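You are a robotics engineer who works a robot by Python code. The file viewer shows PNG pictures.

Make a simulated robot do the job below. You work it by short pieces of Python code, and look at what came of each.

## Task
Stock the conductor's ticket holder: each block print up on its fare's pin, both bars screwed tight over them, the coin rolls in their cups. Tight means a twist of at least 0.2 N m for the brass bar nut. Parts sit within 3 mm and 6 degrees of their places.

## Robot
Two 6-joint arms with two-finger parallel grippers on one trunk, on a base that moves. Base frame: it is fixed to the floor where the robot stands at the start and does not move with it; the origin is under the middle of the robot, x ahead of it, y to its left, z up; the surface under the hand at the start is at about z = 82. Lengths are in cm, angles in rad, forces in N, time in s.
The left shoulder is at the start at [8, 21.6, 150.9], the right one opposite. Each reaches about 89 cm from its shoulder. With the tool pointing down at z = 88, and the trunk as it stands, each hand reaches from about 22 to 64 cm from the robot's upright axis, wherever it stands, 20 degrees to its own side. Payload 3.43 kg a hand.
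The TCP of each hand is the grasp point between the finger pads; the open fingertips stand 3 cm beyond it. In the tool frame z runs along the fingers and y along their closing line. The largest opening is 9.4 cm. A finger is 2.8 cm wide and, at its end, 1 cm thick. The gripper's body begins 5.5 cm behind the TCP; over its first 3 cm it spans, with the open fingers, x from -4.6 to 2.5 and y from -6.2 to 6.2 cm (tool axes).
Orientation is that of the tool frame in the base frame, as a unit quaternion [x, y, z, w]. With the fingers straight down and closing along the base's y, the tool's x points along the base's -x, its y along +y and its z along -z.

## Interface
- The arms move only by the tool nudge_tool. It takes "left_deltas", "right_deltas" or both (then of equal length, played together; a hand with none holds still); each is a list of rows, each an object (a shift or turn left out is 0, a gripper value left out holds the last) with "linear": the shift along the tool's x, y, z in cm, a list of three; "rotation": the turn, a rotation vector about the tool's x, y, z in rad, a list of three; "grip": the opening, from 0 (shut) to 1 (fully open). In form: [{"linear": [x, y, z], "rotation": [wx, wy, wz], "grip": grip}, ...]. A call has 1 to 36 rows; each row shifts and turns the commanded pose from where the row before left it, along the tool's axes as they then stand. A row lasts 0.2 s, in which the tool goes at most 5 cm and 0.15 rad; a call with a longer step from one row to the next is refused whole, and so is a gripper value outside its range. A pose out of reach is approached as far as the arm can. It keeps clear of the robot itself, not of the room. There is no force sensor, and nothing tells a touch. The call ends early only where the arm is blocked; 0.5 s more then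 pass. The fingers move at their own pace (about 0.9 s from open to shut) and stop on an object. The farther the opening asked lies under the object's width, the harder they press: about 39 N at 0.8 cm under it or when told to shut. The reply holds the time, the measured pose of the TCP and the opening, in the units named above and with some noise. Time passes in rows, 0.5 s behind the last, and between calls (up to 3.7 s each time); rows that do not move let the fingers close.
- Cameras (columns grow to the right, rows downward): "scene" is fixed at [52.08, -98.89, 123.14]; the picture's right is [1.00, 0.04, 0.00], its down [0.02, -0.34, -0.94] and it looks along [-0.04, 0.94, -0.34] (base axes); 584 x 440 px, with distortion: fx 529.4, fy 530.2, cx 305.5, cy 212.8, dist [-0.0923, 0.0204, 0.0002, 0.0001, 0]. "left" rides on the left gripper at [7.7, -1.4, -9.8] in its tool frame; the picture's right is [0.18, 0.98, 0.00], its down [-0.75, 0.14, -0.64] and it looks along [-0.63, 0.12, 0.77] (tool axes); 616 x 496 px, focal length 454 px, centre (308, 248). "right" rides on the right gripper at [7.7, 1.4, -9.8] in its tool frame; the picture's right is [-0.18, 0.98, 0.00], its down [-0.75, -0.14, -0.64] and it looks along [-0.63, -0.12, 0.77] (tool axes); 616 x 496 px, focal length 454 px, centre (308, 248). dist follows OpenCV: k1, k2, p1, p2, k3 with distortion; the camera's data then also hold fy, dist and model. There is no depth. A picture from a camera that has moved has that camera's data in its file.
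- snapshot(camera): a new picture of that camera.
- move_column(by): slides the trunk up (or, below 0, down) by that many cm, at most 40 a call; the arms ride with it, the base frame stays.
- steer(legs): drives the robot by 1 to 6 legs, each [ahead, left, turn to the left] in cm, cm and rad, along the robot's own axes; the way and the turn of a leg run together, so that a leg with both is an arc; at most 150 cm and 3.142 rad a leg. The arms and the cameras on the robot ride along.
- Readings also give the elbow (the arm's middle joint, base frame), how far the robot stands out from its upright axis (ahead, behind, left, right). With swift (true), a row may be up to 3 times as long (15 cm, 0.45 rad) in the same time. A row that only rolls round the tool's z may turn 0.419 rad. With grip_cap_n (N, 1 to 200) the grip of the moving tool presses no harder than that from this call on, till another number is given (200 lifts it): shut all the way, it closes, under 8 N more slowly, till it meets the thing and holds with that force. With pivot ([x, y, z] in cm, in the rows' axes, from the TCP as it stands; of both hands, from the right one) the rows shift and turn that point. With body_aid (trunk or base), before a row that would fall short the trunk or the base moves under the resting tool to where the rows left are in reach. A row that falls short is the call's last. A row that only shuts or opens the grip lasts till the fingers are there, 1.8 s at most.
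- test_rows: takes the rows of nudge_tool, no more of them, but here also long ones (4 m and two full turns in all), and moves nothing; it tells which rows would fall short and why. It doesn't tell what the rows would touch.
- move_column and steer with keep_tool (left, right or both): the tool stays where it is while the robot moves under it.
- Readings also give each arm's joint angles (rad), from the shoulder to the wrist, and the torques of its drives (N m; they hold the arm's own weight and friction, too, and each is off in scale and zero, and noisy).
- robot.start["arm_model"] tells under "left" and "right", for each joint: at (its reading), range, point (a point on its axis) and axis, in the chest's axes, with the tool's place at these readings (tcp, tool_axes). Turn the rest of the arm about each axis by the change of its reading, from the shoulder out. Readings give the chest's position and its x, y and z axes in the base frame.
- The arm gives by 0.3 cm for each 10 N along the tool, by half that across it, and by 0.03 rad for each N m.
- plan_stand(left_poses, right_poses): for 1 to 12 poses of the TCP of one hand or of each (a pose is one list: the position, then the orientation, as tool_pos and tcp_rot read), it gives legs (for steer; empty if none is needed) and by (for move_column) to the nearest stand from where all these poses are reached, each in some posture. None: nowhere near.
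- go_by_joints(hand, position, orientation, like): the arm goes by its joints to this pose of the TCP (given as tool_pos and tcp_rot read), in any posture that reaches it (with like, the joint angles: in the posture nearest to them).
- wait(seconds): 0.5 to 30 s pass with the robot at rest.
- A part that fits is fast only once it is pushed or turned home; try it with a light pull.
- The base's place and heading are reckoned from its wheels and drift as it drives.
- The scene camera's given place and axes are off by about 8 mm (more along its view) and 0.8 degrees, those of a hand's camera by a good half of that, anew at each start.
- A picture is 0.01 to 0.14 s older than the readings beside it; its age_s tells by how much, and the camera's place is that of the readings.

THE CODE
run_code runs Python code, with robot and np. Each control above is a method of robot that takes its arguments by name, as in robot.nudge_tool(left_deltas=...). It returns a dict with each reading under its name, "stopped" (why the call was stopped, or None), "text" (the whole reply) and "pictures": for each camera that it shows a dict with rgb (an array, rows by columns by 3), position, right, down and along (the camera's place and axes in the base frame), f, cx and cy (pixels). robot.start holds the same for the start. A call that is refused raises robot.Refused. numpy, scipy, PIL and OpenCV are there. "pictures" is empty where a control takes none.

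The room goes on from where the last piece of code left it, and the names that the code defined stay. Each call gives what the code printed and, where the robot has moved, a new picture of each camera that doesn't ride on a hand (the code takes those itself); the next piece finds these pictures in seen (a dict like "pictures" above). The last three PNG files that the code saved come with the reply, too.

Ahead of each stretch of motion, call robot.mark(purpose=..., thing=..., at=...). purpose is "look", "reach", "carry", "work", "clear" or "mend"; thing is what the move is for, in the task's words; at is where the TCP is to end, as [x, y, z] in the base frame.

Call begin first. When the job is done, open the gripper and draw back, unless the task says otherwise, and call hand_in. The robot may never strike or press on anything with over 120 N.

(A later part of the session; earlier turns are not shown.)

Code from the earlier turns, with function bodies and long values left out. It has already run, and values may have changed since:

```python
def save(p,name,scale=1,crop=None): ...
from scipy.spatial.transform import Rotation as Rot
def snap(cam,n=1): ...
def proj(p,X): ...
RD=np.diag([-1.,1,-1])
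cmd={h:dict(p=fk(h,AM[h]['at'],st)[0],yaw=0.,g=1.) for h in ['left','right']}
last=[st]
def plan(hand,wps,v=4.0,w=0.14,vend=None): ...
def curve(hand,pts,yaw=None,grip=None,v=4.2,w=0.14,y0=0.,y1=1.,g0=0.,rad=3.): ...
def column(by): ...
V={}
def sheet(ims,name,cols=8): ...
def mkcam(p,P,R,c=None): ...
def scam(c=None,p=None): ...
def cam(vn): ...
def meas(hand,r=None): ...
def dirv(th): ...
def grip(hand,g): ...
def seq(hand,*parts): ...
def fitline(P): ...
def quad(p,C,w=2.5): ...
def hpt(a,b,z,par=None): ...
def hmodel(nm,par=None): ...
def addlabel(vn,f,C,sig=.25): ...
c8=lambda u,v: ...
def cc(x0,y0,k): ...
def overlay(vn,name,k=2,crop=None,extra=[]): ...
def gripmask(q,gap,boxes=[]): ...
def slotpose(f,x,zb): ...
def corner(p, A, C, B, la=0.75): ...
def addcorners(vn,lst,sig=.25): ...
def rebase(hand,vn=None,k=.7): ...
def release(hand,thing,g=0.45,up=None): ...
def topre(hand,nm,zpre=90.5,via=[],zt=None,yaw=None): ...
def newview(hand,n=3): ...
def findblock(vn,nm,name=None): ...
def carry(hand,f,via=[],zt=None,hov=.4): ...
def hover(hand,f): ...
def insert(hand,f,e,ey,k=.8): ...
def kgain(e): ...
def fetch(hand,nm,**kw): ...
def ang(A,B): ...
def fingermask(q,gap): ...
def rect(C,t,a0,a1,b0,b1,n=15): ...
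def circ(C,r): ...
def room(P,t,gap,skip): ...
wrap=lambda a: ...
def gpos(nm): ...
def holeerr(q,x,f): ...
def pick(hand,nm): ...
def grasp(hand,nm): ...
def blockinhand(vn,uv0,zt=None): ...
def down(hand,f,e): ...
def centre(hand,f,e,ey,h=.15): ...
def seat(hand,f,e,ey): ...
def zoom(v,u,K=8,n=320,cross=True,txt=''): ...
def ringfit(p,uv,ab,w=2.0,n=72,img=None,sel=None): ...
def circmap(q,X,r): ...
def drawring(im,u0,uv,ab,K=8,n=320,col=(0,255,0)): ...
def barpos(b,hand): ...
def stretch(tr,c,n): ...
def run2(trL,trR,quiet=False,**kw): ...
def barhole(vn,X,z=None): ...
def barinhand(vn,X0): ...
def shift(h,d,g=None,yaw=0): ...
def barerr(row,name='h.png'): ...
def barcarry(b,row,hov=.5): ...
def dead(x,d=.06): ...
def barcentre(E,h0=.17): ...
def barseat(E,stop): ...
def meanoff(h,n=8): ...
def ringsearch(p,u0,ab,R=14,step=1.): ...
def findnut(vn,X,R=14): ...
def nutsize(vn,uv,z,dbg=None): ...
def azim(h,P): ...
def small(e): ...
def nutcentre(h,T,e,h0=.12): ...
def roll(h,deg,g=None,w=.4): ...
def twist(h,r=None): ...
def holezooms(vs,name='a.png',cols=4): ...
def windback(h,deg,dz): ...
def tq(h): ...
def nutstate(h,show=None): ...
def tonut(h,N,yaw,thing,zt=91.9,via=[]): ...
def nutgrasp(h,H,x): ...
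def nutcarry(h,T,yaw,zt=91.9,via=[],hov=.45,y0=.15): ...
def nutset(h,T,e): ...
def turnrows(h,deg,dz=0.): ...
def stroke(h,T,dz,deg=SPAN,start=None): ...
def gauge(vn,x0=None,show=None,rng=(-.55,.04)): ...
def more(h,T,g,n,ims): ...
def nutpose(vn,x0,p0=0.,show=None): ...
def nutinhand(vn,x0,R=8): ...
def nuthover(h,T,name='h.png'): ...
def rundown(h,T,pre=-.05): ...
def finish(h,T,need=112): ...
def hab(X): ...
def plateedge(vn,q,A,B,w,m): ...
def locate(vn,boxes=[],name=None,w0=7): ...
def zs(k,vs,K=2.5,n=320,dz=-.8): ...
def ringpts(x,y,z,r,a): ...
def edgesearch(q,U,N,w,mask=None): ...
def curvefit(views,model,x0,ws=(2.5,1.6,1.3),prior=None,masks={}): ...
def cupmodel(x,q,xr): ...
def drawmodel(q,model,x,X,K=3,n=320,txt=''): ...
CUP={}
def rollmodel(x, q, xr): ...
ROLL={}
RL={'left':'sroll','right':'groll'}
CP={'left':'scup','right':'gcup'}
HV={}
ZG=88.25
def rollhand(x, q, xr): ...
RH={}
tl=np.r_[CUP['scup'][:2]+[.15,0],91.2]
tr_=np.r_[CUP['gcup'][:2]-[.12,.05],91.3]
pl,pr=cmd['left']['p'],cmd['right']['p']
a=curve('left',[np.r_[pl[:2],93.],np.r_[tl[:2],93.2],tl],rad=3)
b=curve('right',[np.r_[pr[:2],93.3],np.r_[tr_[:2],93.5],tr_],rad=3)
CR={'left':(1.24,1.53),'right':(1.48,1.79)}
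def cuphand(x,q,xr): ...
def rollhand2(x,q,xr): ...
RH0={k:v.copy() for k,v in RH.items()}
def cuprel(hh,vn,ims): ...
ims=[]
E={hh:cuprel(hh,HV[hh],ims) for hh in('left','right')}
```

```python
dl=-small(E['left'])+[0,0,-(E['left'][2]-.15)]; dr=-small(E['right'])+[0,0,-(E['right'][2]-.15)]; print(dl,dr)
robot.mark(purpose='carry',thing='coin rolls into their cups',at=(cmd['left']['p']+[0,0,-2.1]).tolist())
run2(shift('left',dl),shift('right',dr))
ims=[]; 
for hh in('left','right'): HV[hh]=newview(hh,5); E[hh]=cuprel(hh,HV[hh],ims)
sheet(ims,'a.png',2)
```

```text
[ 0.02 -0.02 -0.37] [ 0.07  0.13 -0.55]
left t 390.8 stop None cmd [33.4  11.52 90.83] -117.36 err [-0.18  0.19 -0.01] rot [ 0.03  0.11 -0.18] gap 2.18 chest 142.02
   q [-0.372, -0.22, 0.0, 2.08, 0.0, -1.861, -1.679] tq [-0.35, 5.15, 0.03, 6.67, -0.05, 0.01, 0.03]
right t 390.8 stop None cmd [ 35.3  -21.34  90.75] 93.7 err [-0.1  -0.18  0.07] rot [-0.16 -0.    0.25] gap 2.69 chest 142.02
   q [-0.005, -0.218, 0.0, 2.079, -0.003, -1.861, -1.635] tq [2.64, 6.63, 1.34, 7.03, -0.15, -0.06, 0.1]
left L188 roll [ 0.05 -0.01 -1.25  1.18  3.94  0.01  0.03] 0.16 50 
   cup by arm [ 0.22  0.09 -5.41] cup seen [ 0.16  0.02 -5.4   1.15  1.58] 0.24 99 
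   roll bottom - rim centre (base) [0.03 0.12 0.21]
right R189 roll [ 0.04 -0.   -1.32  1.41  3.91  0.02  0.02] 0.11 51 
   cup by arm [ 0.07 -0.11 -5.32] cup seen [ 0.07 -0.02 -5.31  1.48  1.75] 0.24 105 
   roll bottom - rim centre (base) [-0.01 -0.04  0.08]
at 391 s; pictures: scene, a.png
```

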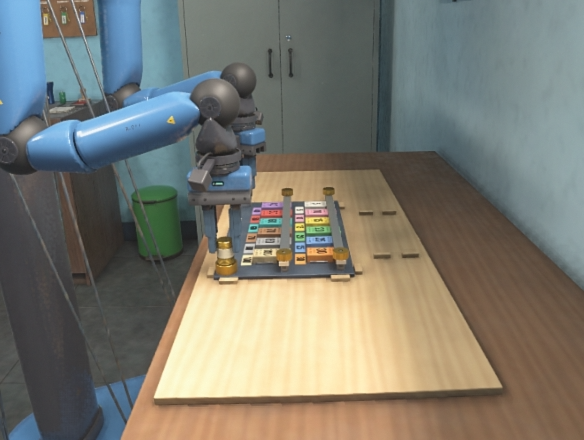

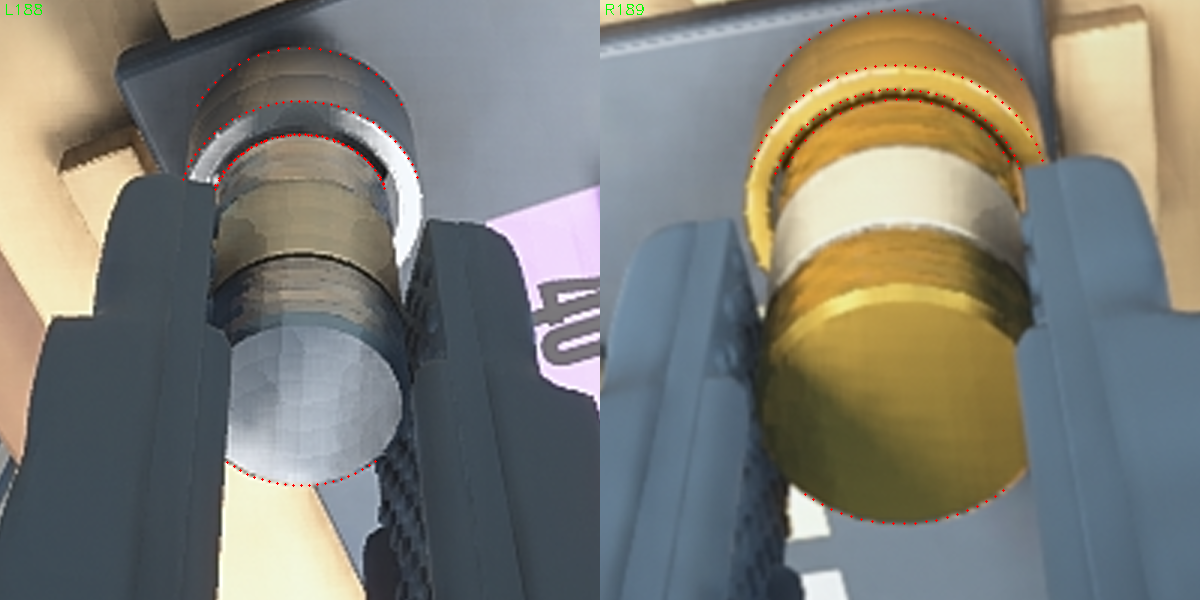

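```python
_ch=cuphand
def cuphand(x,q,xr):
    az=np.arctan2(q['position'][1]-xr[1],q['position'][0]-xr[0]); a=az+np.radians(np.linspace(-75,100,51)); b=az+np.radians(np.linspace(-65,65,31))
    return [(ringpts(x[0],x[1],x[2],x[4],a),None),(ringpts(x[0],x[1],x[2]-1.58,x[4],b),None)]
ims=[]
for vn in ['L186','L188']: cuprel('left',vn,ims)
q=mkcam(V['L188'],np.zeros(3),RD); ims.append(zoom(q,proj(q,[.6,0,-5.3]),6,600,cross=False))
sheet(ims,'a.png',3)
```

```text
left L186 roll [ 0.05 -0.01 -1.25  1.18  3.94  0.02  0.05] 0.18 49 
   cup by arm [ 0.17  0.05 -5.72] cup seen [-0.55 -0.04 -4.5   1.24  1.43] 0.19 78 
   roll bottom - rim centre (base) [-0.24 -0.54 -0.68]
left L188 roll [ 0.05 -0.01 -1.25  1.18  3.94  0.01  0.03] 0.16 50 
   cup by arm [ 0.22  0.09 -5.41] cup seen [ 0.09  0.03 -5.39  1.24  1.53] 0.3 73 
   roll bottom - rim centre (base) [-0.01  0.06  0.2 ]
at 391 s; pictures: a.png
```

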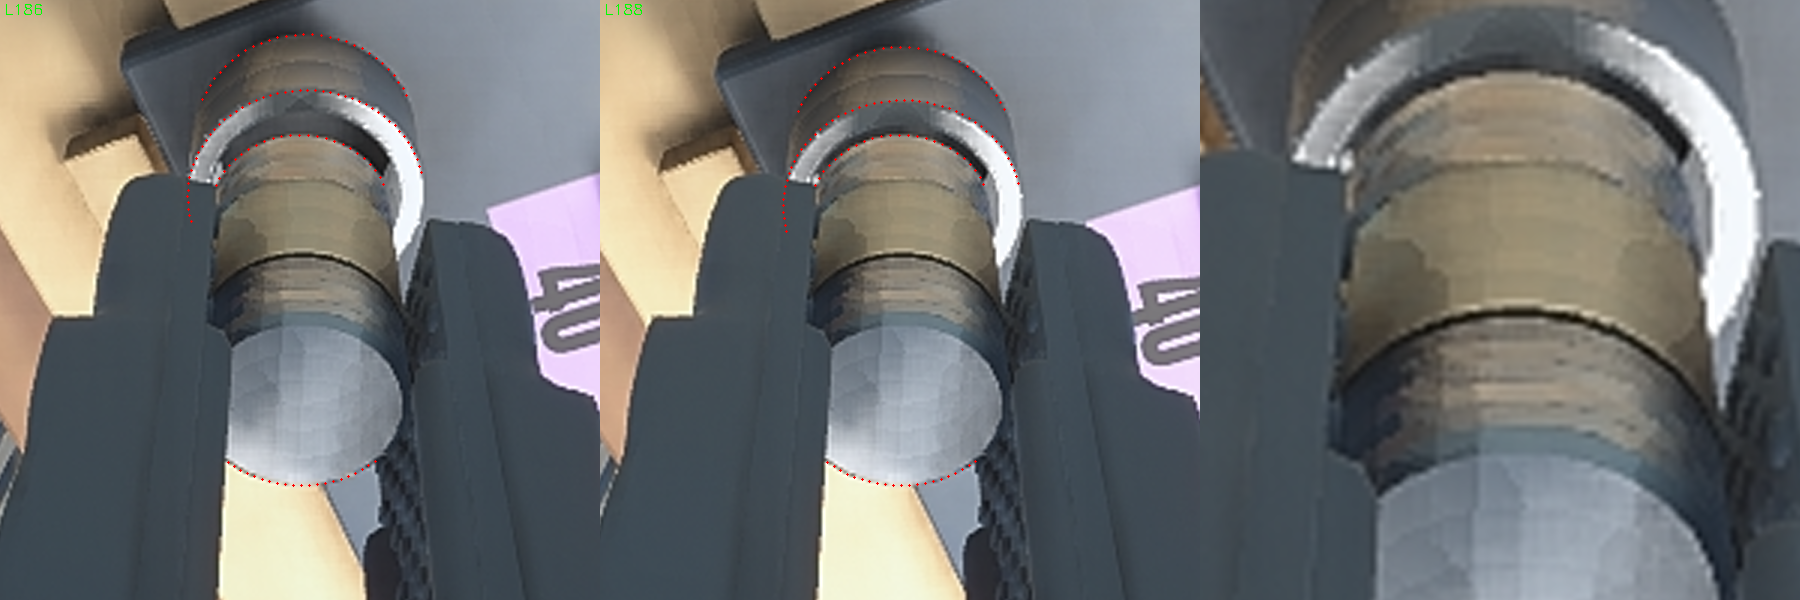

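```python
z0={hh:meas(hh,last[0])[0][2] for hh in RL}; el0={hh:last[0][hh+'_joint torques'][3] for hh in RL}
run2(plan('left',[(cmd['left']['p']+[0.01,-.04,-.7],None,None,.35)]),plan('right',[(cmd['right']['p']+[0,.01,-.6],None,None,.3)]))
ok=True; ims=[]
for hh,d in(('left',.7),('right',.6)):
    dz=z0[hh]-meas(hh,last[0])[0][2]; de=last[0][hh+'_joint torques'][3]-el0[hh]; print(hh,'sank',round(dz,2),'of',d,'elbow change',round(de,2))
    ok&=(dz>d-.25 and de>-1.5); vn=newview(hh,3); q=mkcam(V[vn],np.zeros(3),RD); ims.append(zoom(q,proj(q,[0,0,-3.3]),3,600,cross=False,txt=vn))
sheet(ims,'a.png',2); print(ok)
```

```text
left t 391.8 stop None cmd [33.41 11.48 90.13] -117.36 err [-0.19  0.04  0.03] rot [ 0.1   0.02 -0.14] gap 2.18 chest 142.02
   q [-0.38, -0.223, 0.0, 2.063, -0.002, -1.84, -1.67] tq [0.28, 5.35, -0.03, 6.15, 0.33, -0.13, -0.03]
right t 391.8 stop None cmd [ 35.3  -21.33  90.15] 93.7 err [ 0.02 -0.03  0.05] rot [-0.16 -0.03  0.31] gap 2.69 chest 142.02
   q [-0.01, -0.22, 0.0, 2.059, -0.003, -1.838, -1.632] tq [2.05, 7.05, 1.82, 6.62, -0.22, 0.09, 0.13]
left sank 0.67 of 0.7 elbow change -0.52
right sank 0.63 of 0.6 elbow change -0.41
True
at 392 s; pictures: scene, a.png
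```

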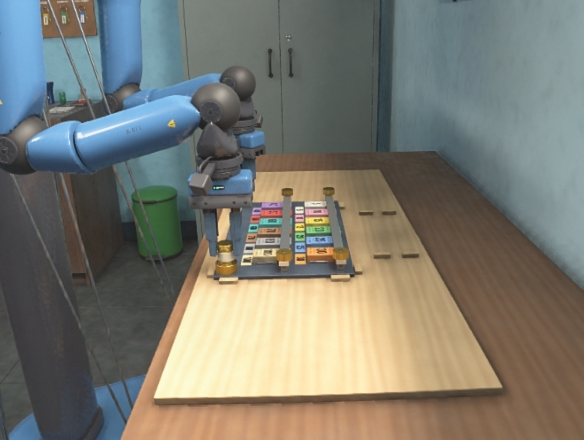

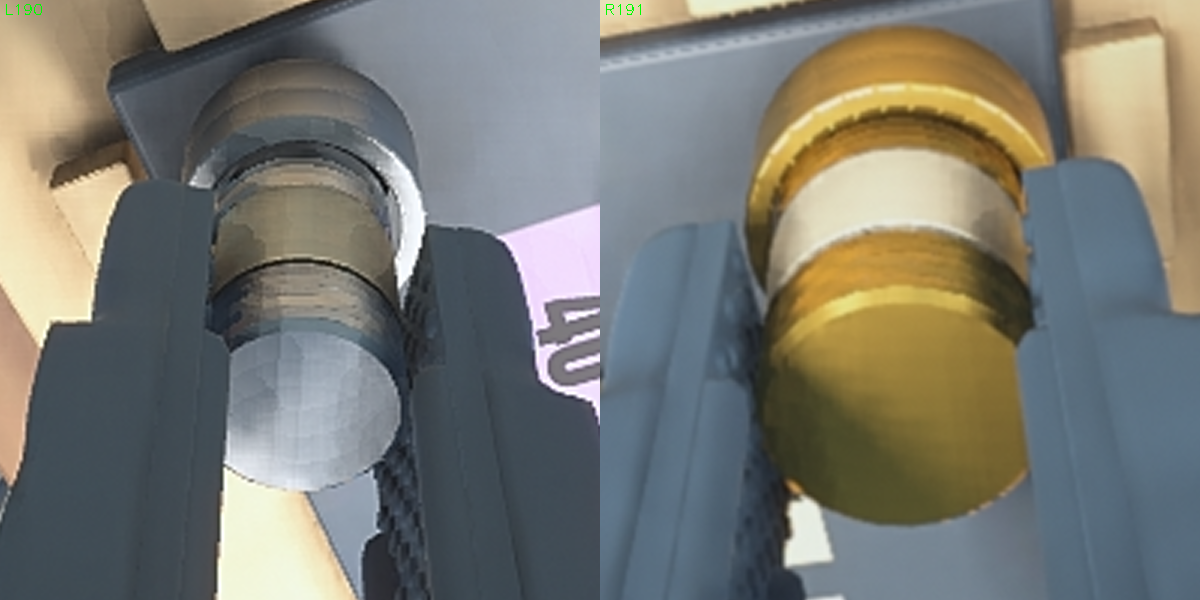

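```python
z0={hh:meas(hh,last[0])[0][2] for hh in RL}; el0={hh:last[0][hh+'_joint torques'][3] for hh in RL}
run2(plan('left',[(cmd['left']['p']+[0,0,-1.2],None,None,.41)]),plan('right',[(cmd['right']['p']+[0,0,-1.18],None,None,.41)]))
ims=[]
for hh,d in(('left',1.2),('right',1.18)):
    dz=z0[hh]-meas(hh,last[0])[0][2]; de=last[0][hh+'_joint torques'][3]-el0[hh]; print(hh,'sank',round(dz,2),'of',d,'elbow change',round(de,2),'z',meas(hh,last[0])[0][2])
    vn=newview(hh,3); q=mkcam(V[vn],np.zeros(3),RD); ims.append(zoom(q,proj(q,[0,0,-3.3]),3,600,cross=False,txt=vn))
sheet(ims,'a.png',2)
```

```text
left t 392.7 stop None cmd [33.41 11.48 88.93] -117.36 err [-0.12  0.05  0.18] rot [ 0.06  0.02 -0.11] gap 2.18 chest 142.06
   q [-0.38, -0.225, 0.0, 2.028, -0.002, -1.805, -1.669] tq [-0.23, 4.55, 0.29, 6.21, 0.46, 0.0, -0.02]
right t 392.7 stop None cmd [ 35.3  -21.33  88.97] 93.7 err [ 0.16 -0.1   0.15] rot [-0.17 -0.04  0.28] gap 2.69 chest 142.06
   q [-0.007, -0.222, 0.0, 2.028, -0.003, -1.805, -1.634] tq [2.26, 5.94, 1.41, 5.25, -0.17, 0.34, 0.12]
left sank 1.05 of 1.2 elbow change 0.06 z 89.1042360792833
right sank 1.08 of 1.18 elbow change -1.37 z 89.1169494822749
at 393 s; pictures: scene, a.png
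```

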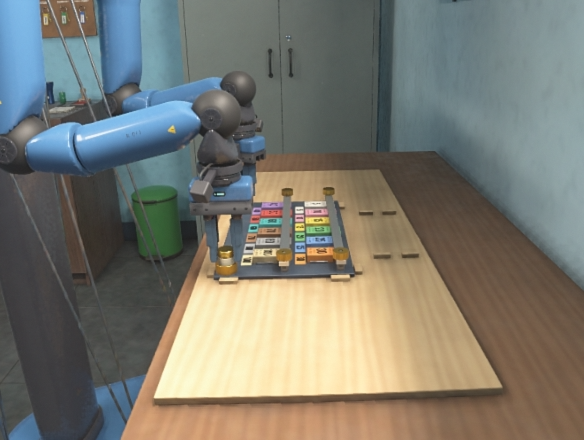

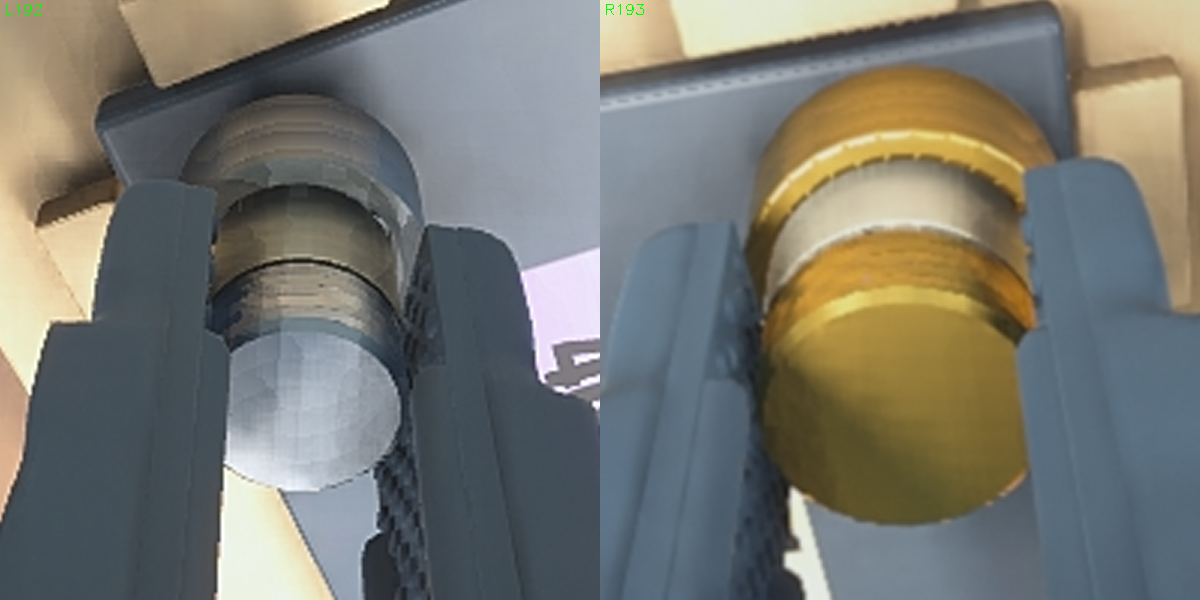

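```python
tl=np.array([38.,23.,102.5]); tr_=np.array([40.,-32.,102.5])
robot.mark(purpose='clear',thing='coin rolls',at=tl.tolist())
run2(grip('left',.52),grip('right',.57),quiet=True)
column(8.3)
run2(curve('left',[tl],grip=1.),curve('right',[tr_],grip=1.))
for hh in('left','right'):
    HV[hh]=newview(hh,5); save(V[HV[hh]],hh+'.png',2)
ps=scam(p=snap('scene',8)); save(ps,'s.png',5,(190,170,390,300))
```

```text
left t 395.3 stop None cmd [33.41 11.48 97.23] -117.36 err [-0.13 -0.    0.15] rot [ 0.   -0.   -0.16] gap 4.89 chest 150.35
   q [-0.38, -0.225, 0.0, 2.028, 0.0, -1.803, -1.67] tq [0.12, 4.73, 0.38, 6.4, -0.05, -0.04, -0.02]
right t 395.3 stop None cmd [ 35.3  -21.33  97.27] 93.7 err [ 0.07 -0.05 -0.09] rot [-0.16  0.05  0.28] gap 5.39 chest 150.35
   q [-0.007, -0.225, 0.0, 2.021, -0.003, -1.798, -1.634] tq [1.97, 6.98, 1.65, 6.52, -0.2, -0.06, 0.14]
left t 397.2 stop None cmd [ 38.   23.  102.5] -117.36 err [-0.07  0.    0.09] rot [-0.13 -0.04 -0.1 ] gap 9.39 chest 150.35
   q [0.049, -0.122, 0.0, 2.101, 0.002, -1.977, -2.098] tq [-0.19, 6.98, 0.32, 5.9, -0.06, 0.04, 0.0]
right t 397.2 stop None cmd [ 40.  -32.  102.5] 93.7 err [ 0.2  -0.12 -0.11] rot [-0.16  0.1   0.27] gap 9.39 chest 150.35
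   q [0.316, -0.017, 0.0, 1.984, -0.003, -1.967, -1.957] tq [1.88, 9.87, 1.66, 6.22, -0.19, -0.05, 0.11]
at 397 s; pictures: scene, left.png, right.png, s.png
```

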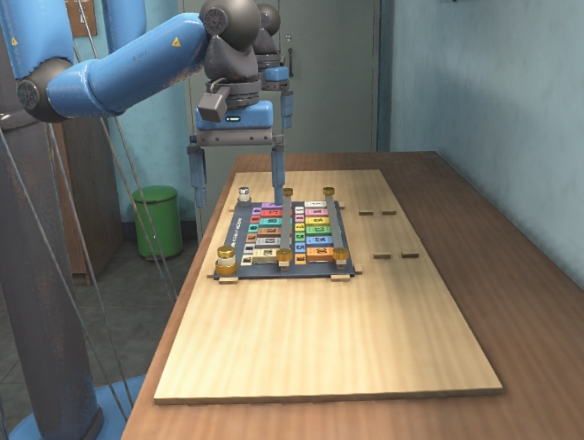

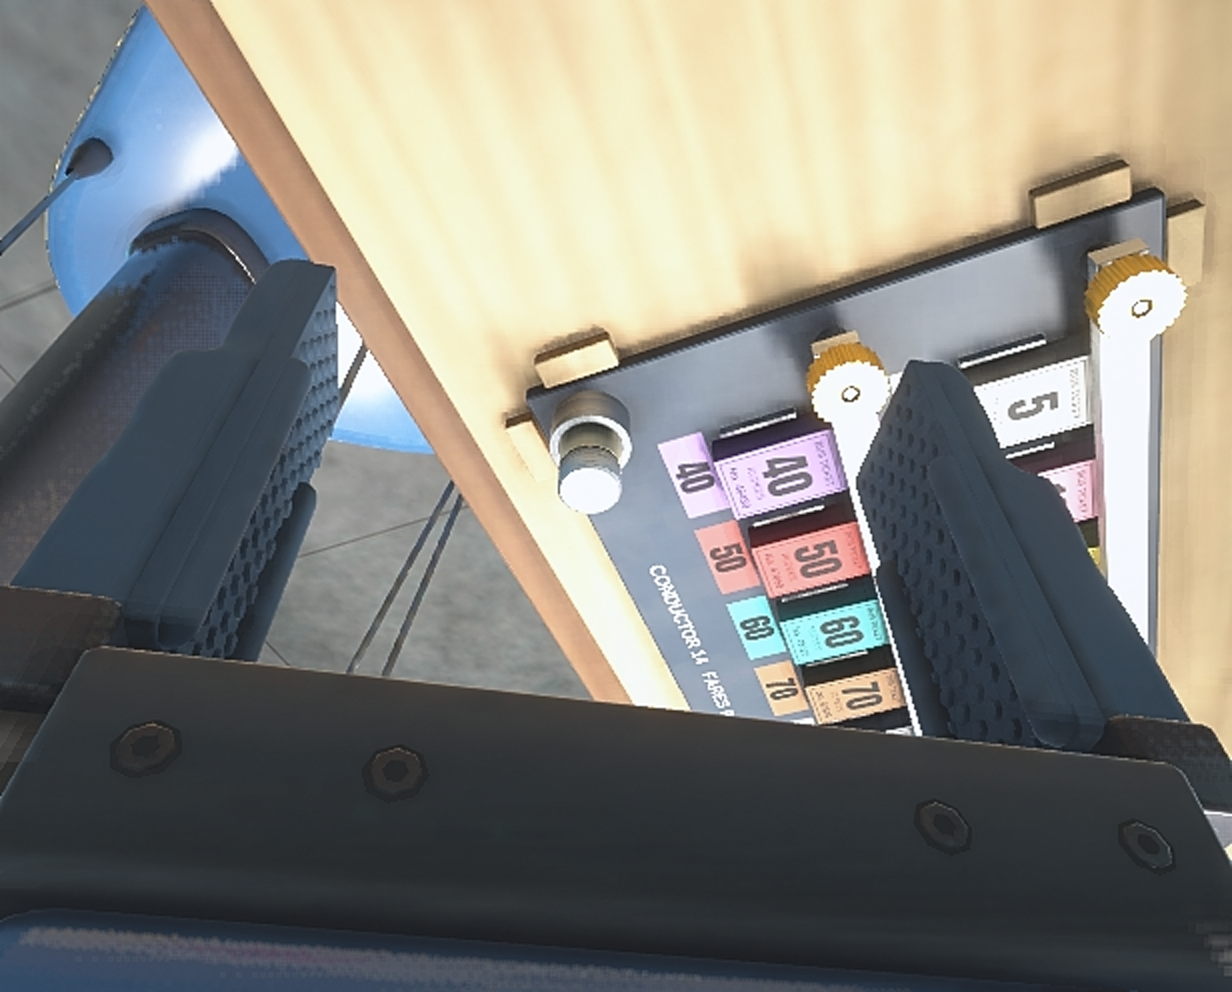

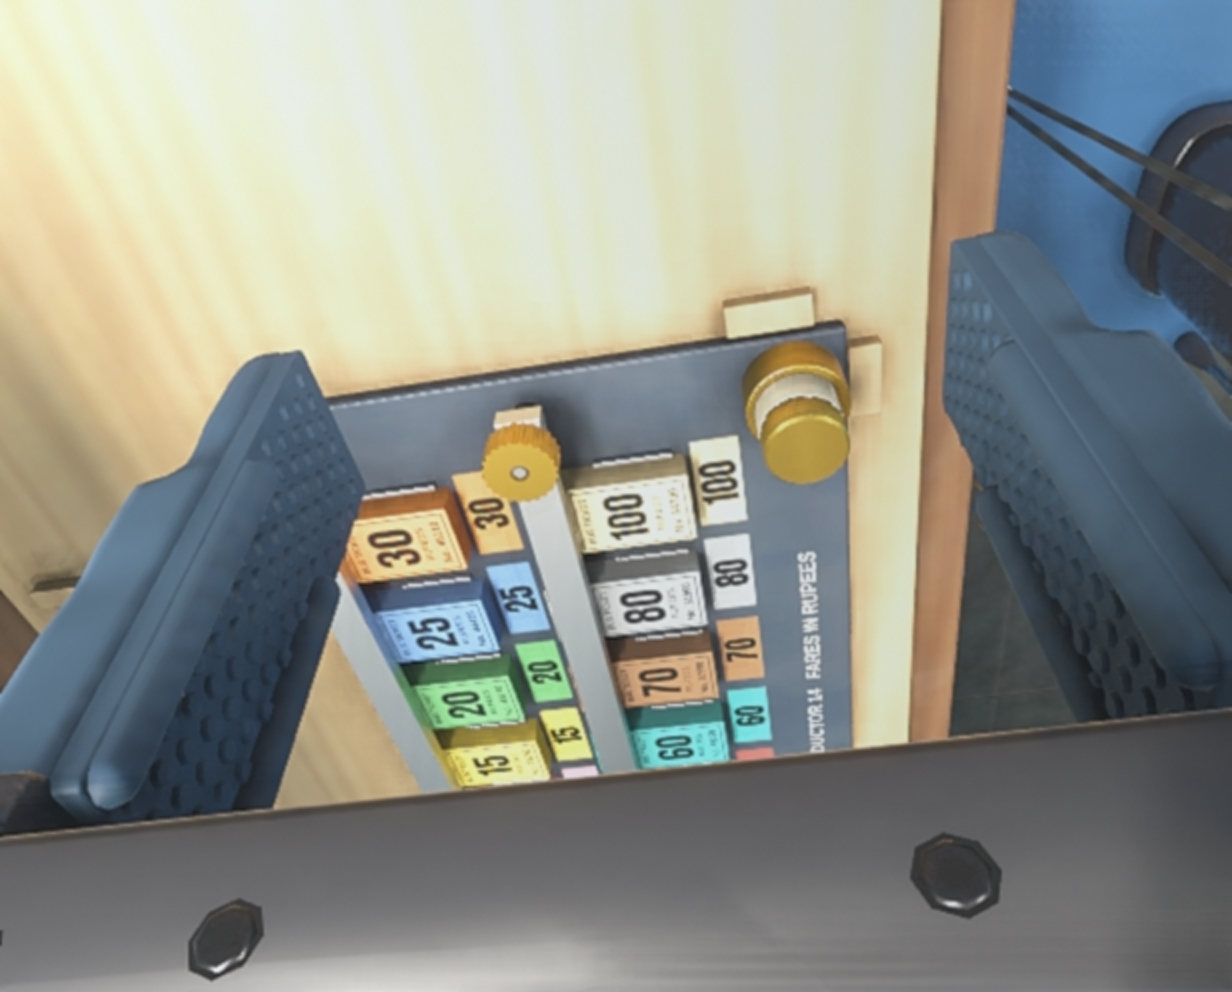

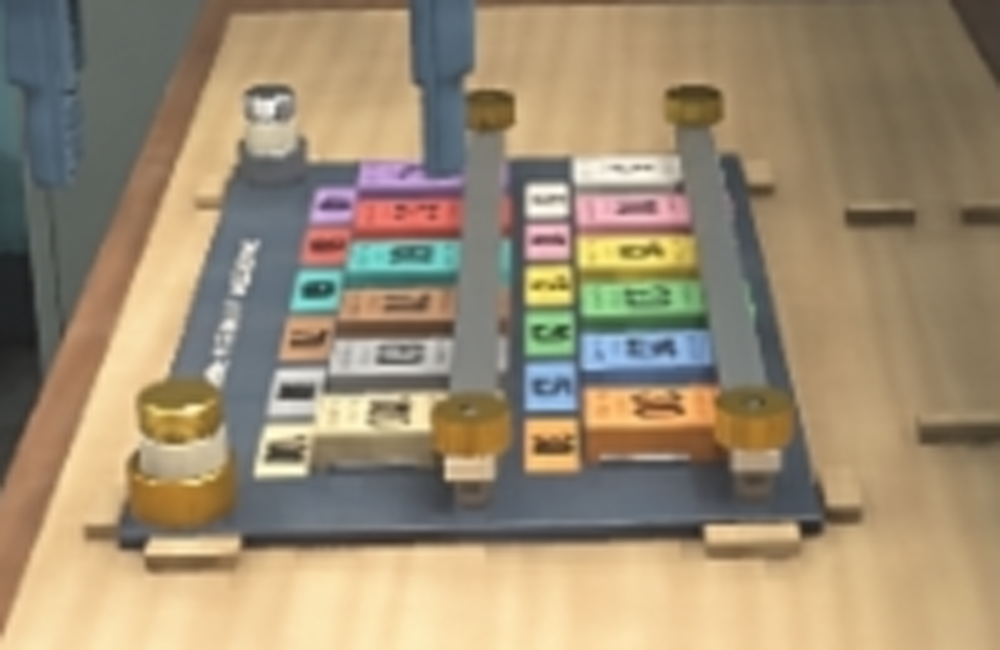

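```python
ims=[]
for hh in('left','right'):
    q=cam(HV[hh]); r=ROLL[RL[hh]]; c=CUP[CP[hh]]
    top=np.r_[c[:2],83.89+r[2]-r[4]]
    def mdl(x,q_,xr):
        az=np.arctan2(q_['position'][1]-c[1],q_['position'][0]-c[0])
        return [(ringpts(x[0],x[1],x[2],r[3]-.06,az+np.pi+np.linspace(-1.3,1.3,25)),None),(ringpts(x[3],x[4],83.89,CR[hh][1],az+np.linspace(-1.1,1.1,25)),None),(ringpts(x[3],x[4],85.46,CR[hh][1],az+np.linspace(-1.3,1.3,25)),None)]
    x0=np.r_[top,c[:2]]; x,m,n=curvefit([(HV[hh],q)],mdl,x0,ws=(3,2,1.3),prior=lambda y:np.array([(y[2]-x0[2])/.01]))
    print(hh,'roll top centre - cup centre at seated height',np.round(x[:2]-x[3:],2)); ims.append(drawmodel(q,mdl,x,top-[0,0,2],5,480,hh))
sheet(ims,'a.png',2)
for k in ['T0r','T1r','T0l','T1l']: print(k,np.round(proj(ps,hmodel(k)),1))
overlay(ps,'b.png',5,(190,170,390,300),extra=[np.r_[CUP[k][:2],87.83] for k in CUP])
```

```text
left roll top centre - cup centre at seated height [ 0.01 -0.09]
right roll top centre - cup centre at seated height [ 0.04 -0.01]
T0r [284.4 251.6]
T1r [340.9 250.3]
T0l [286.7 189.3]
T1l [328.1 188.4]
at 397 s; pictures: a.png, b.png
```

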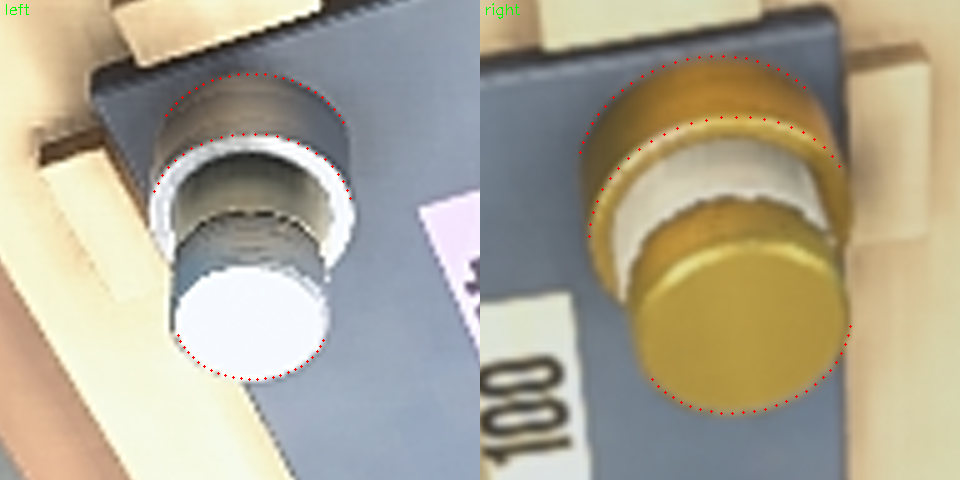

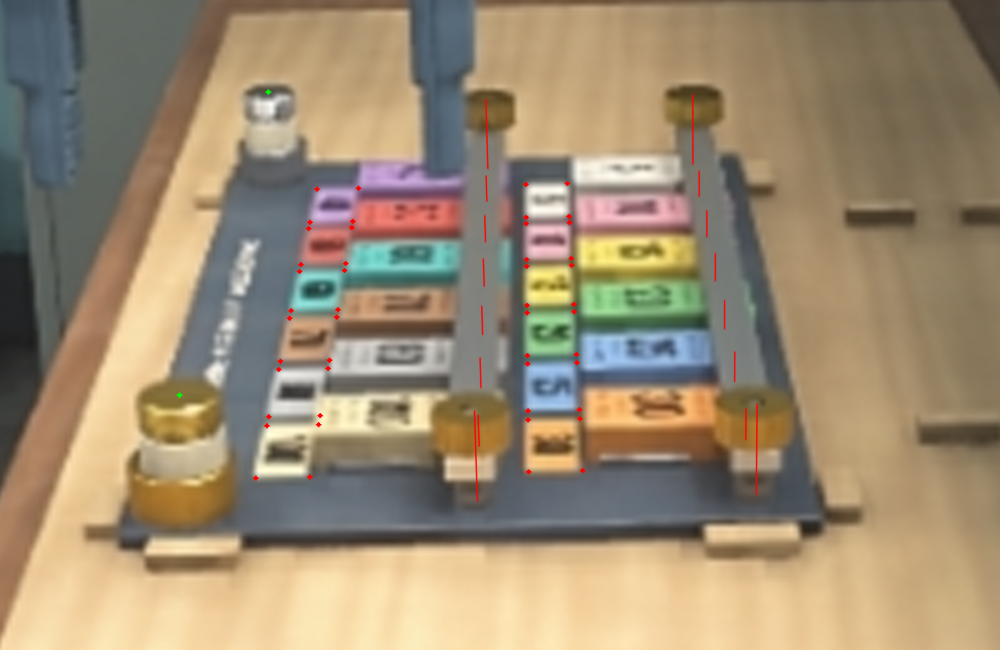

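Request:
hand_in()

```text
Handed in.
```

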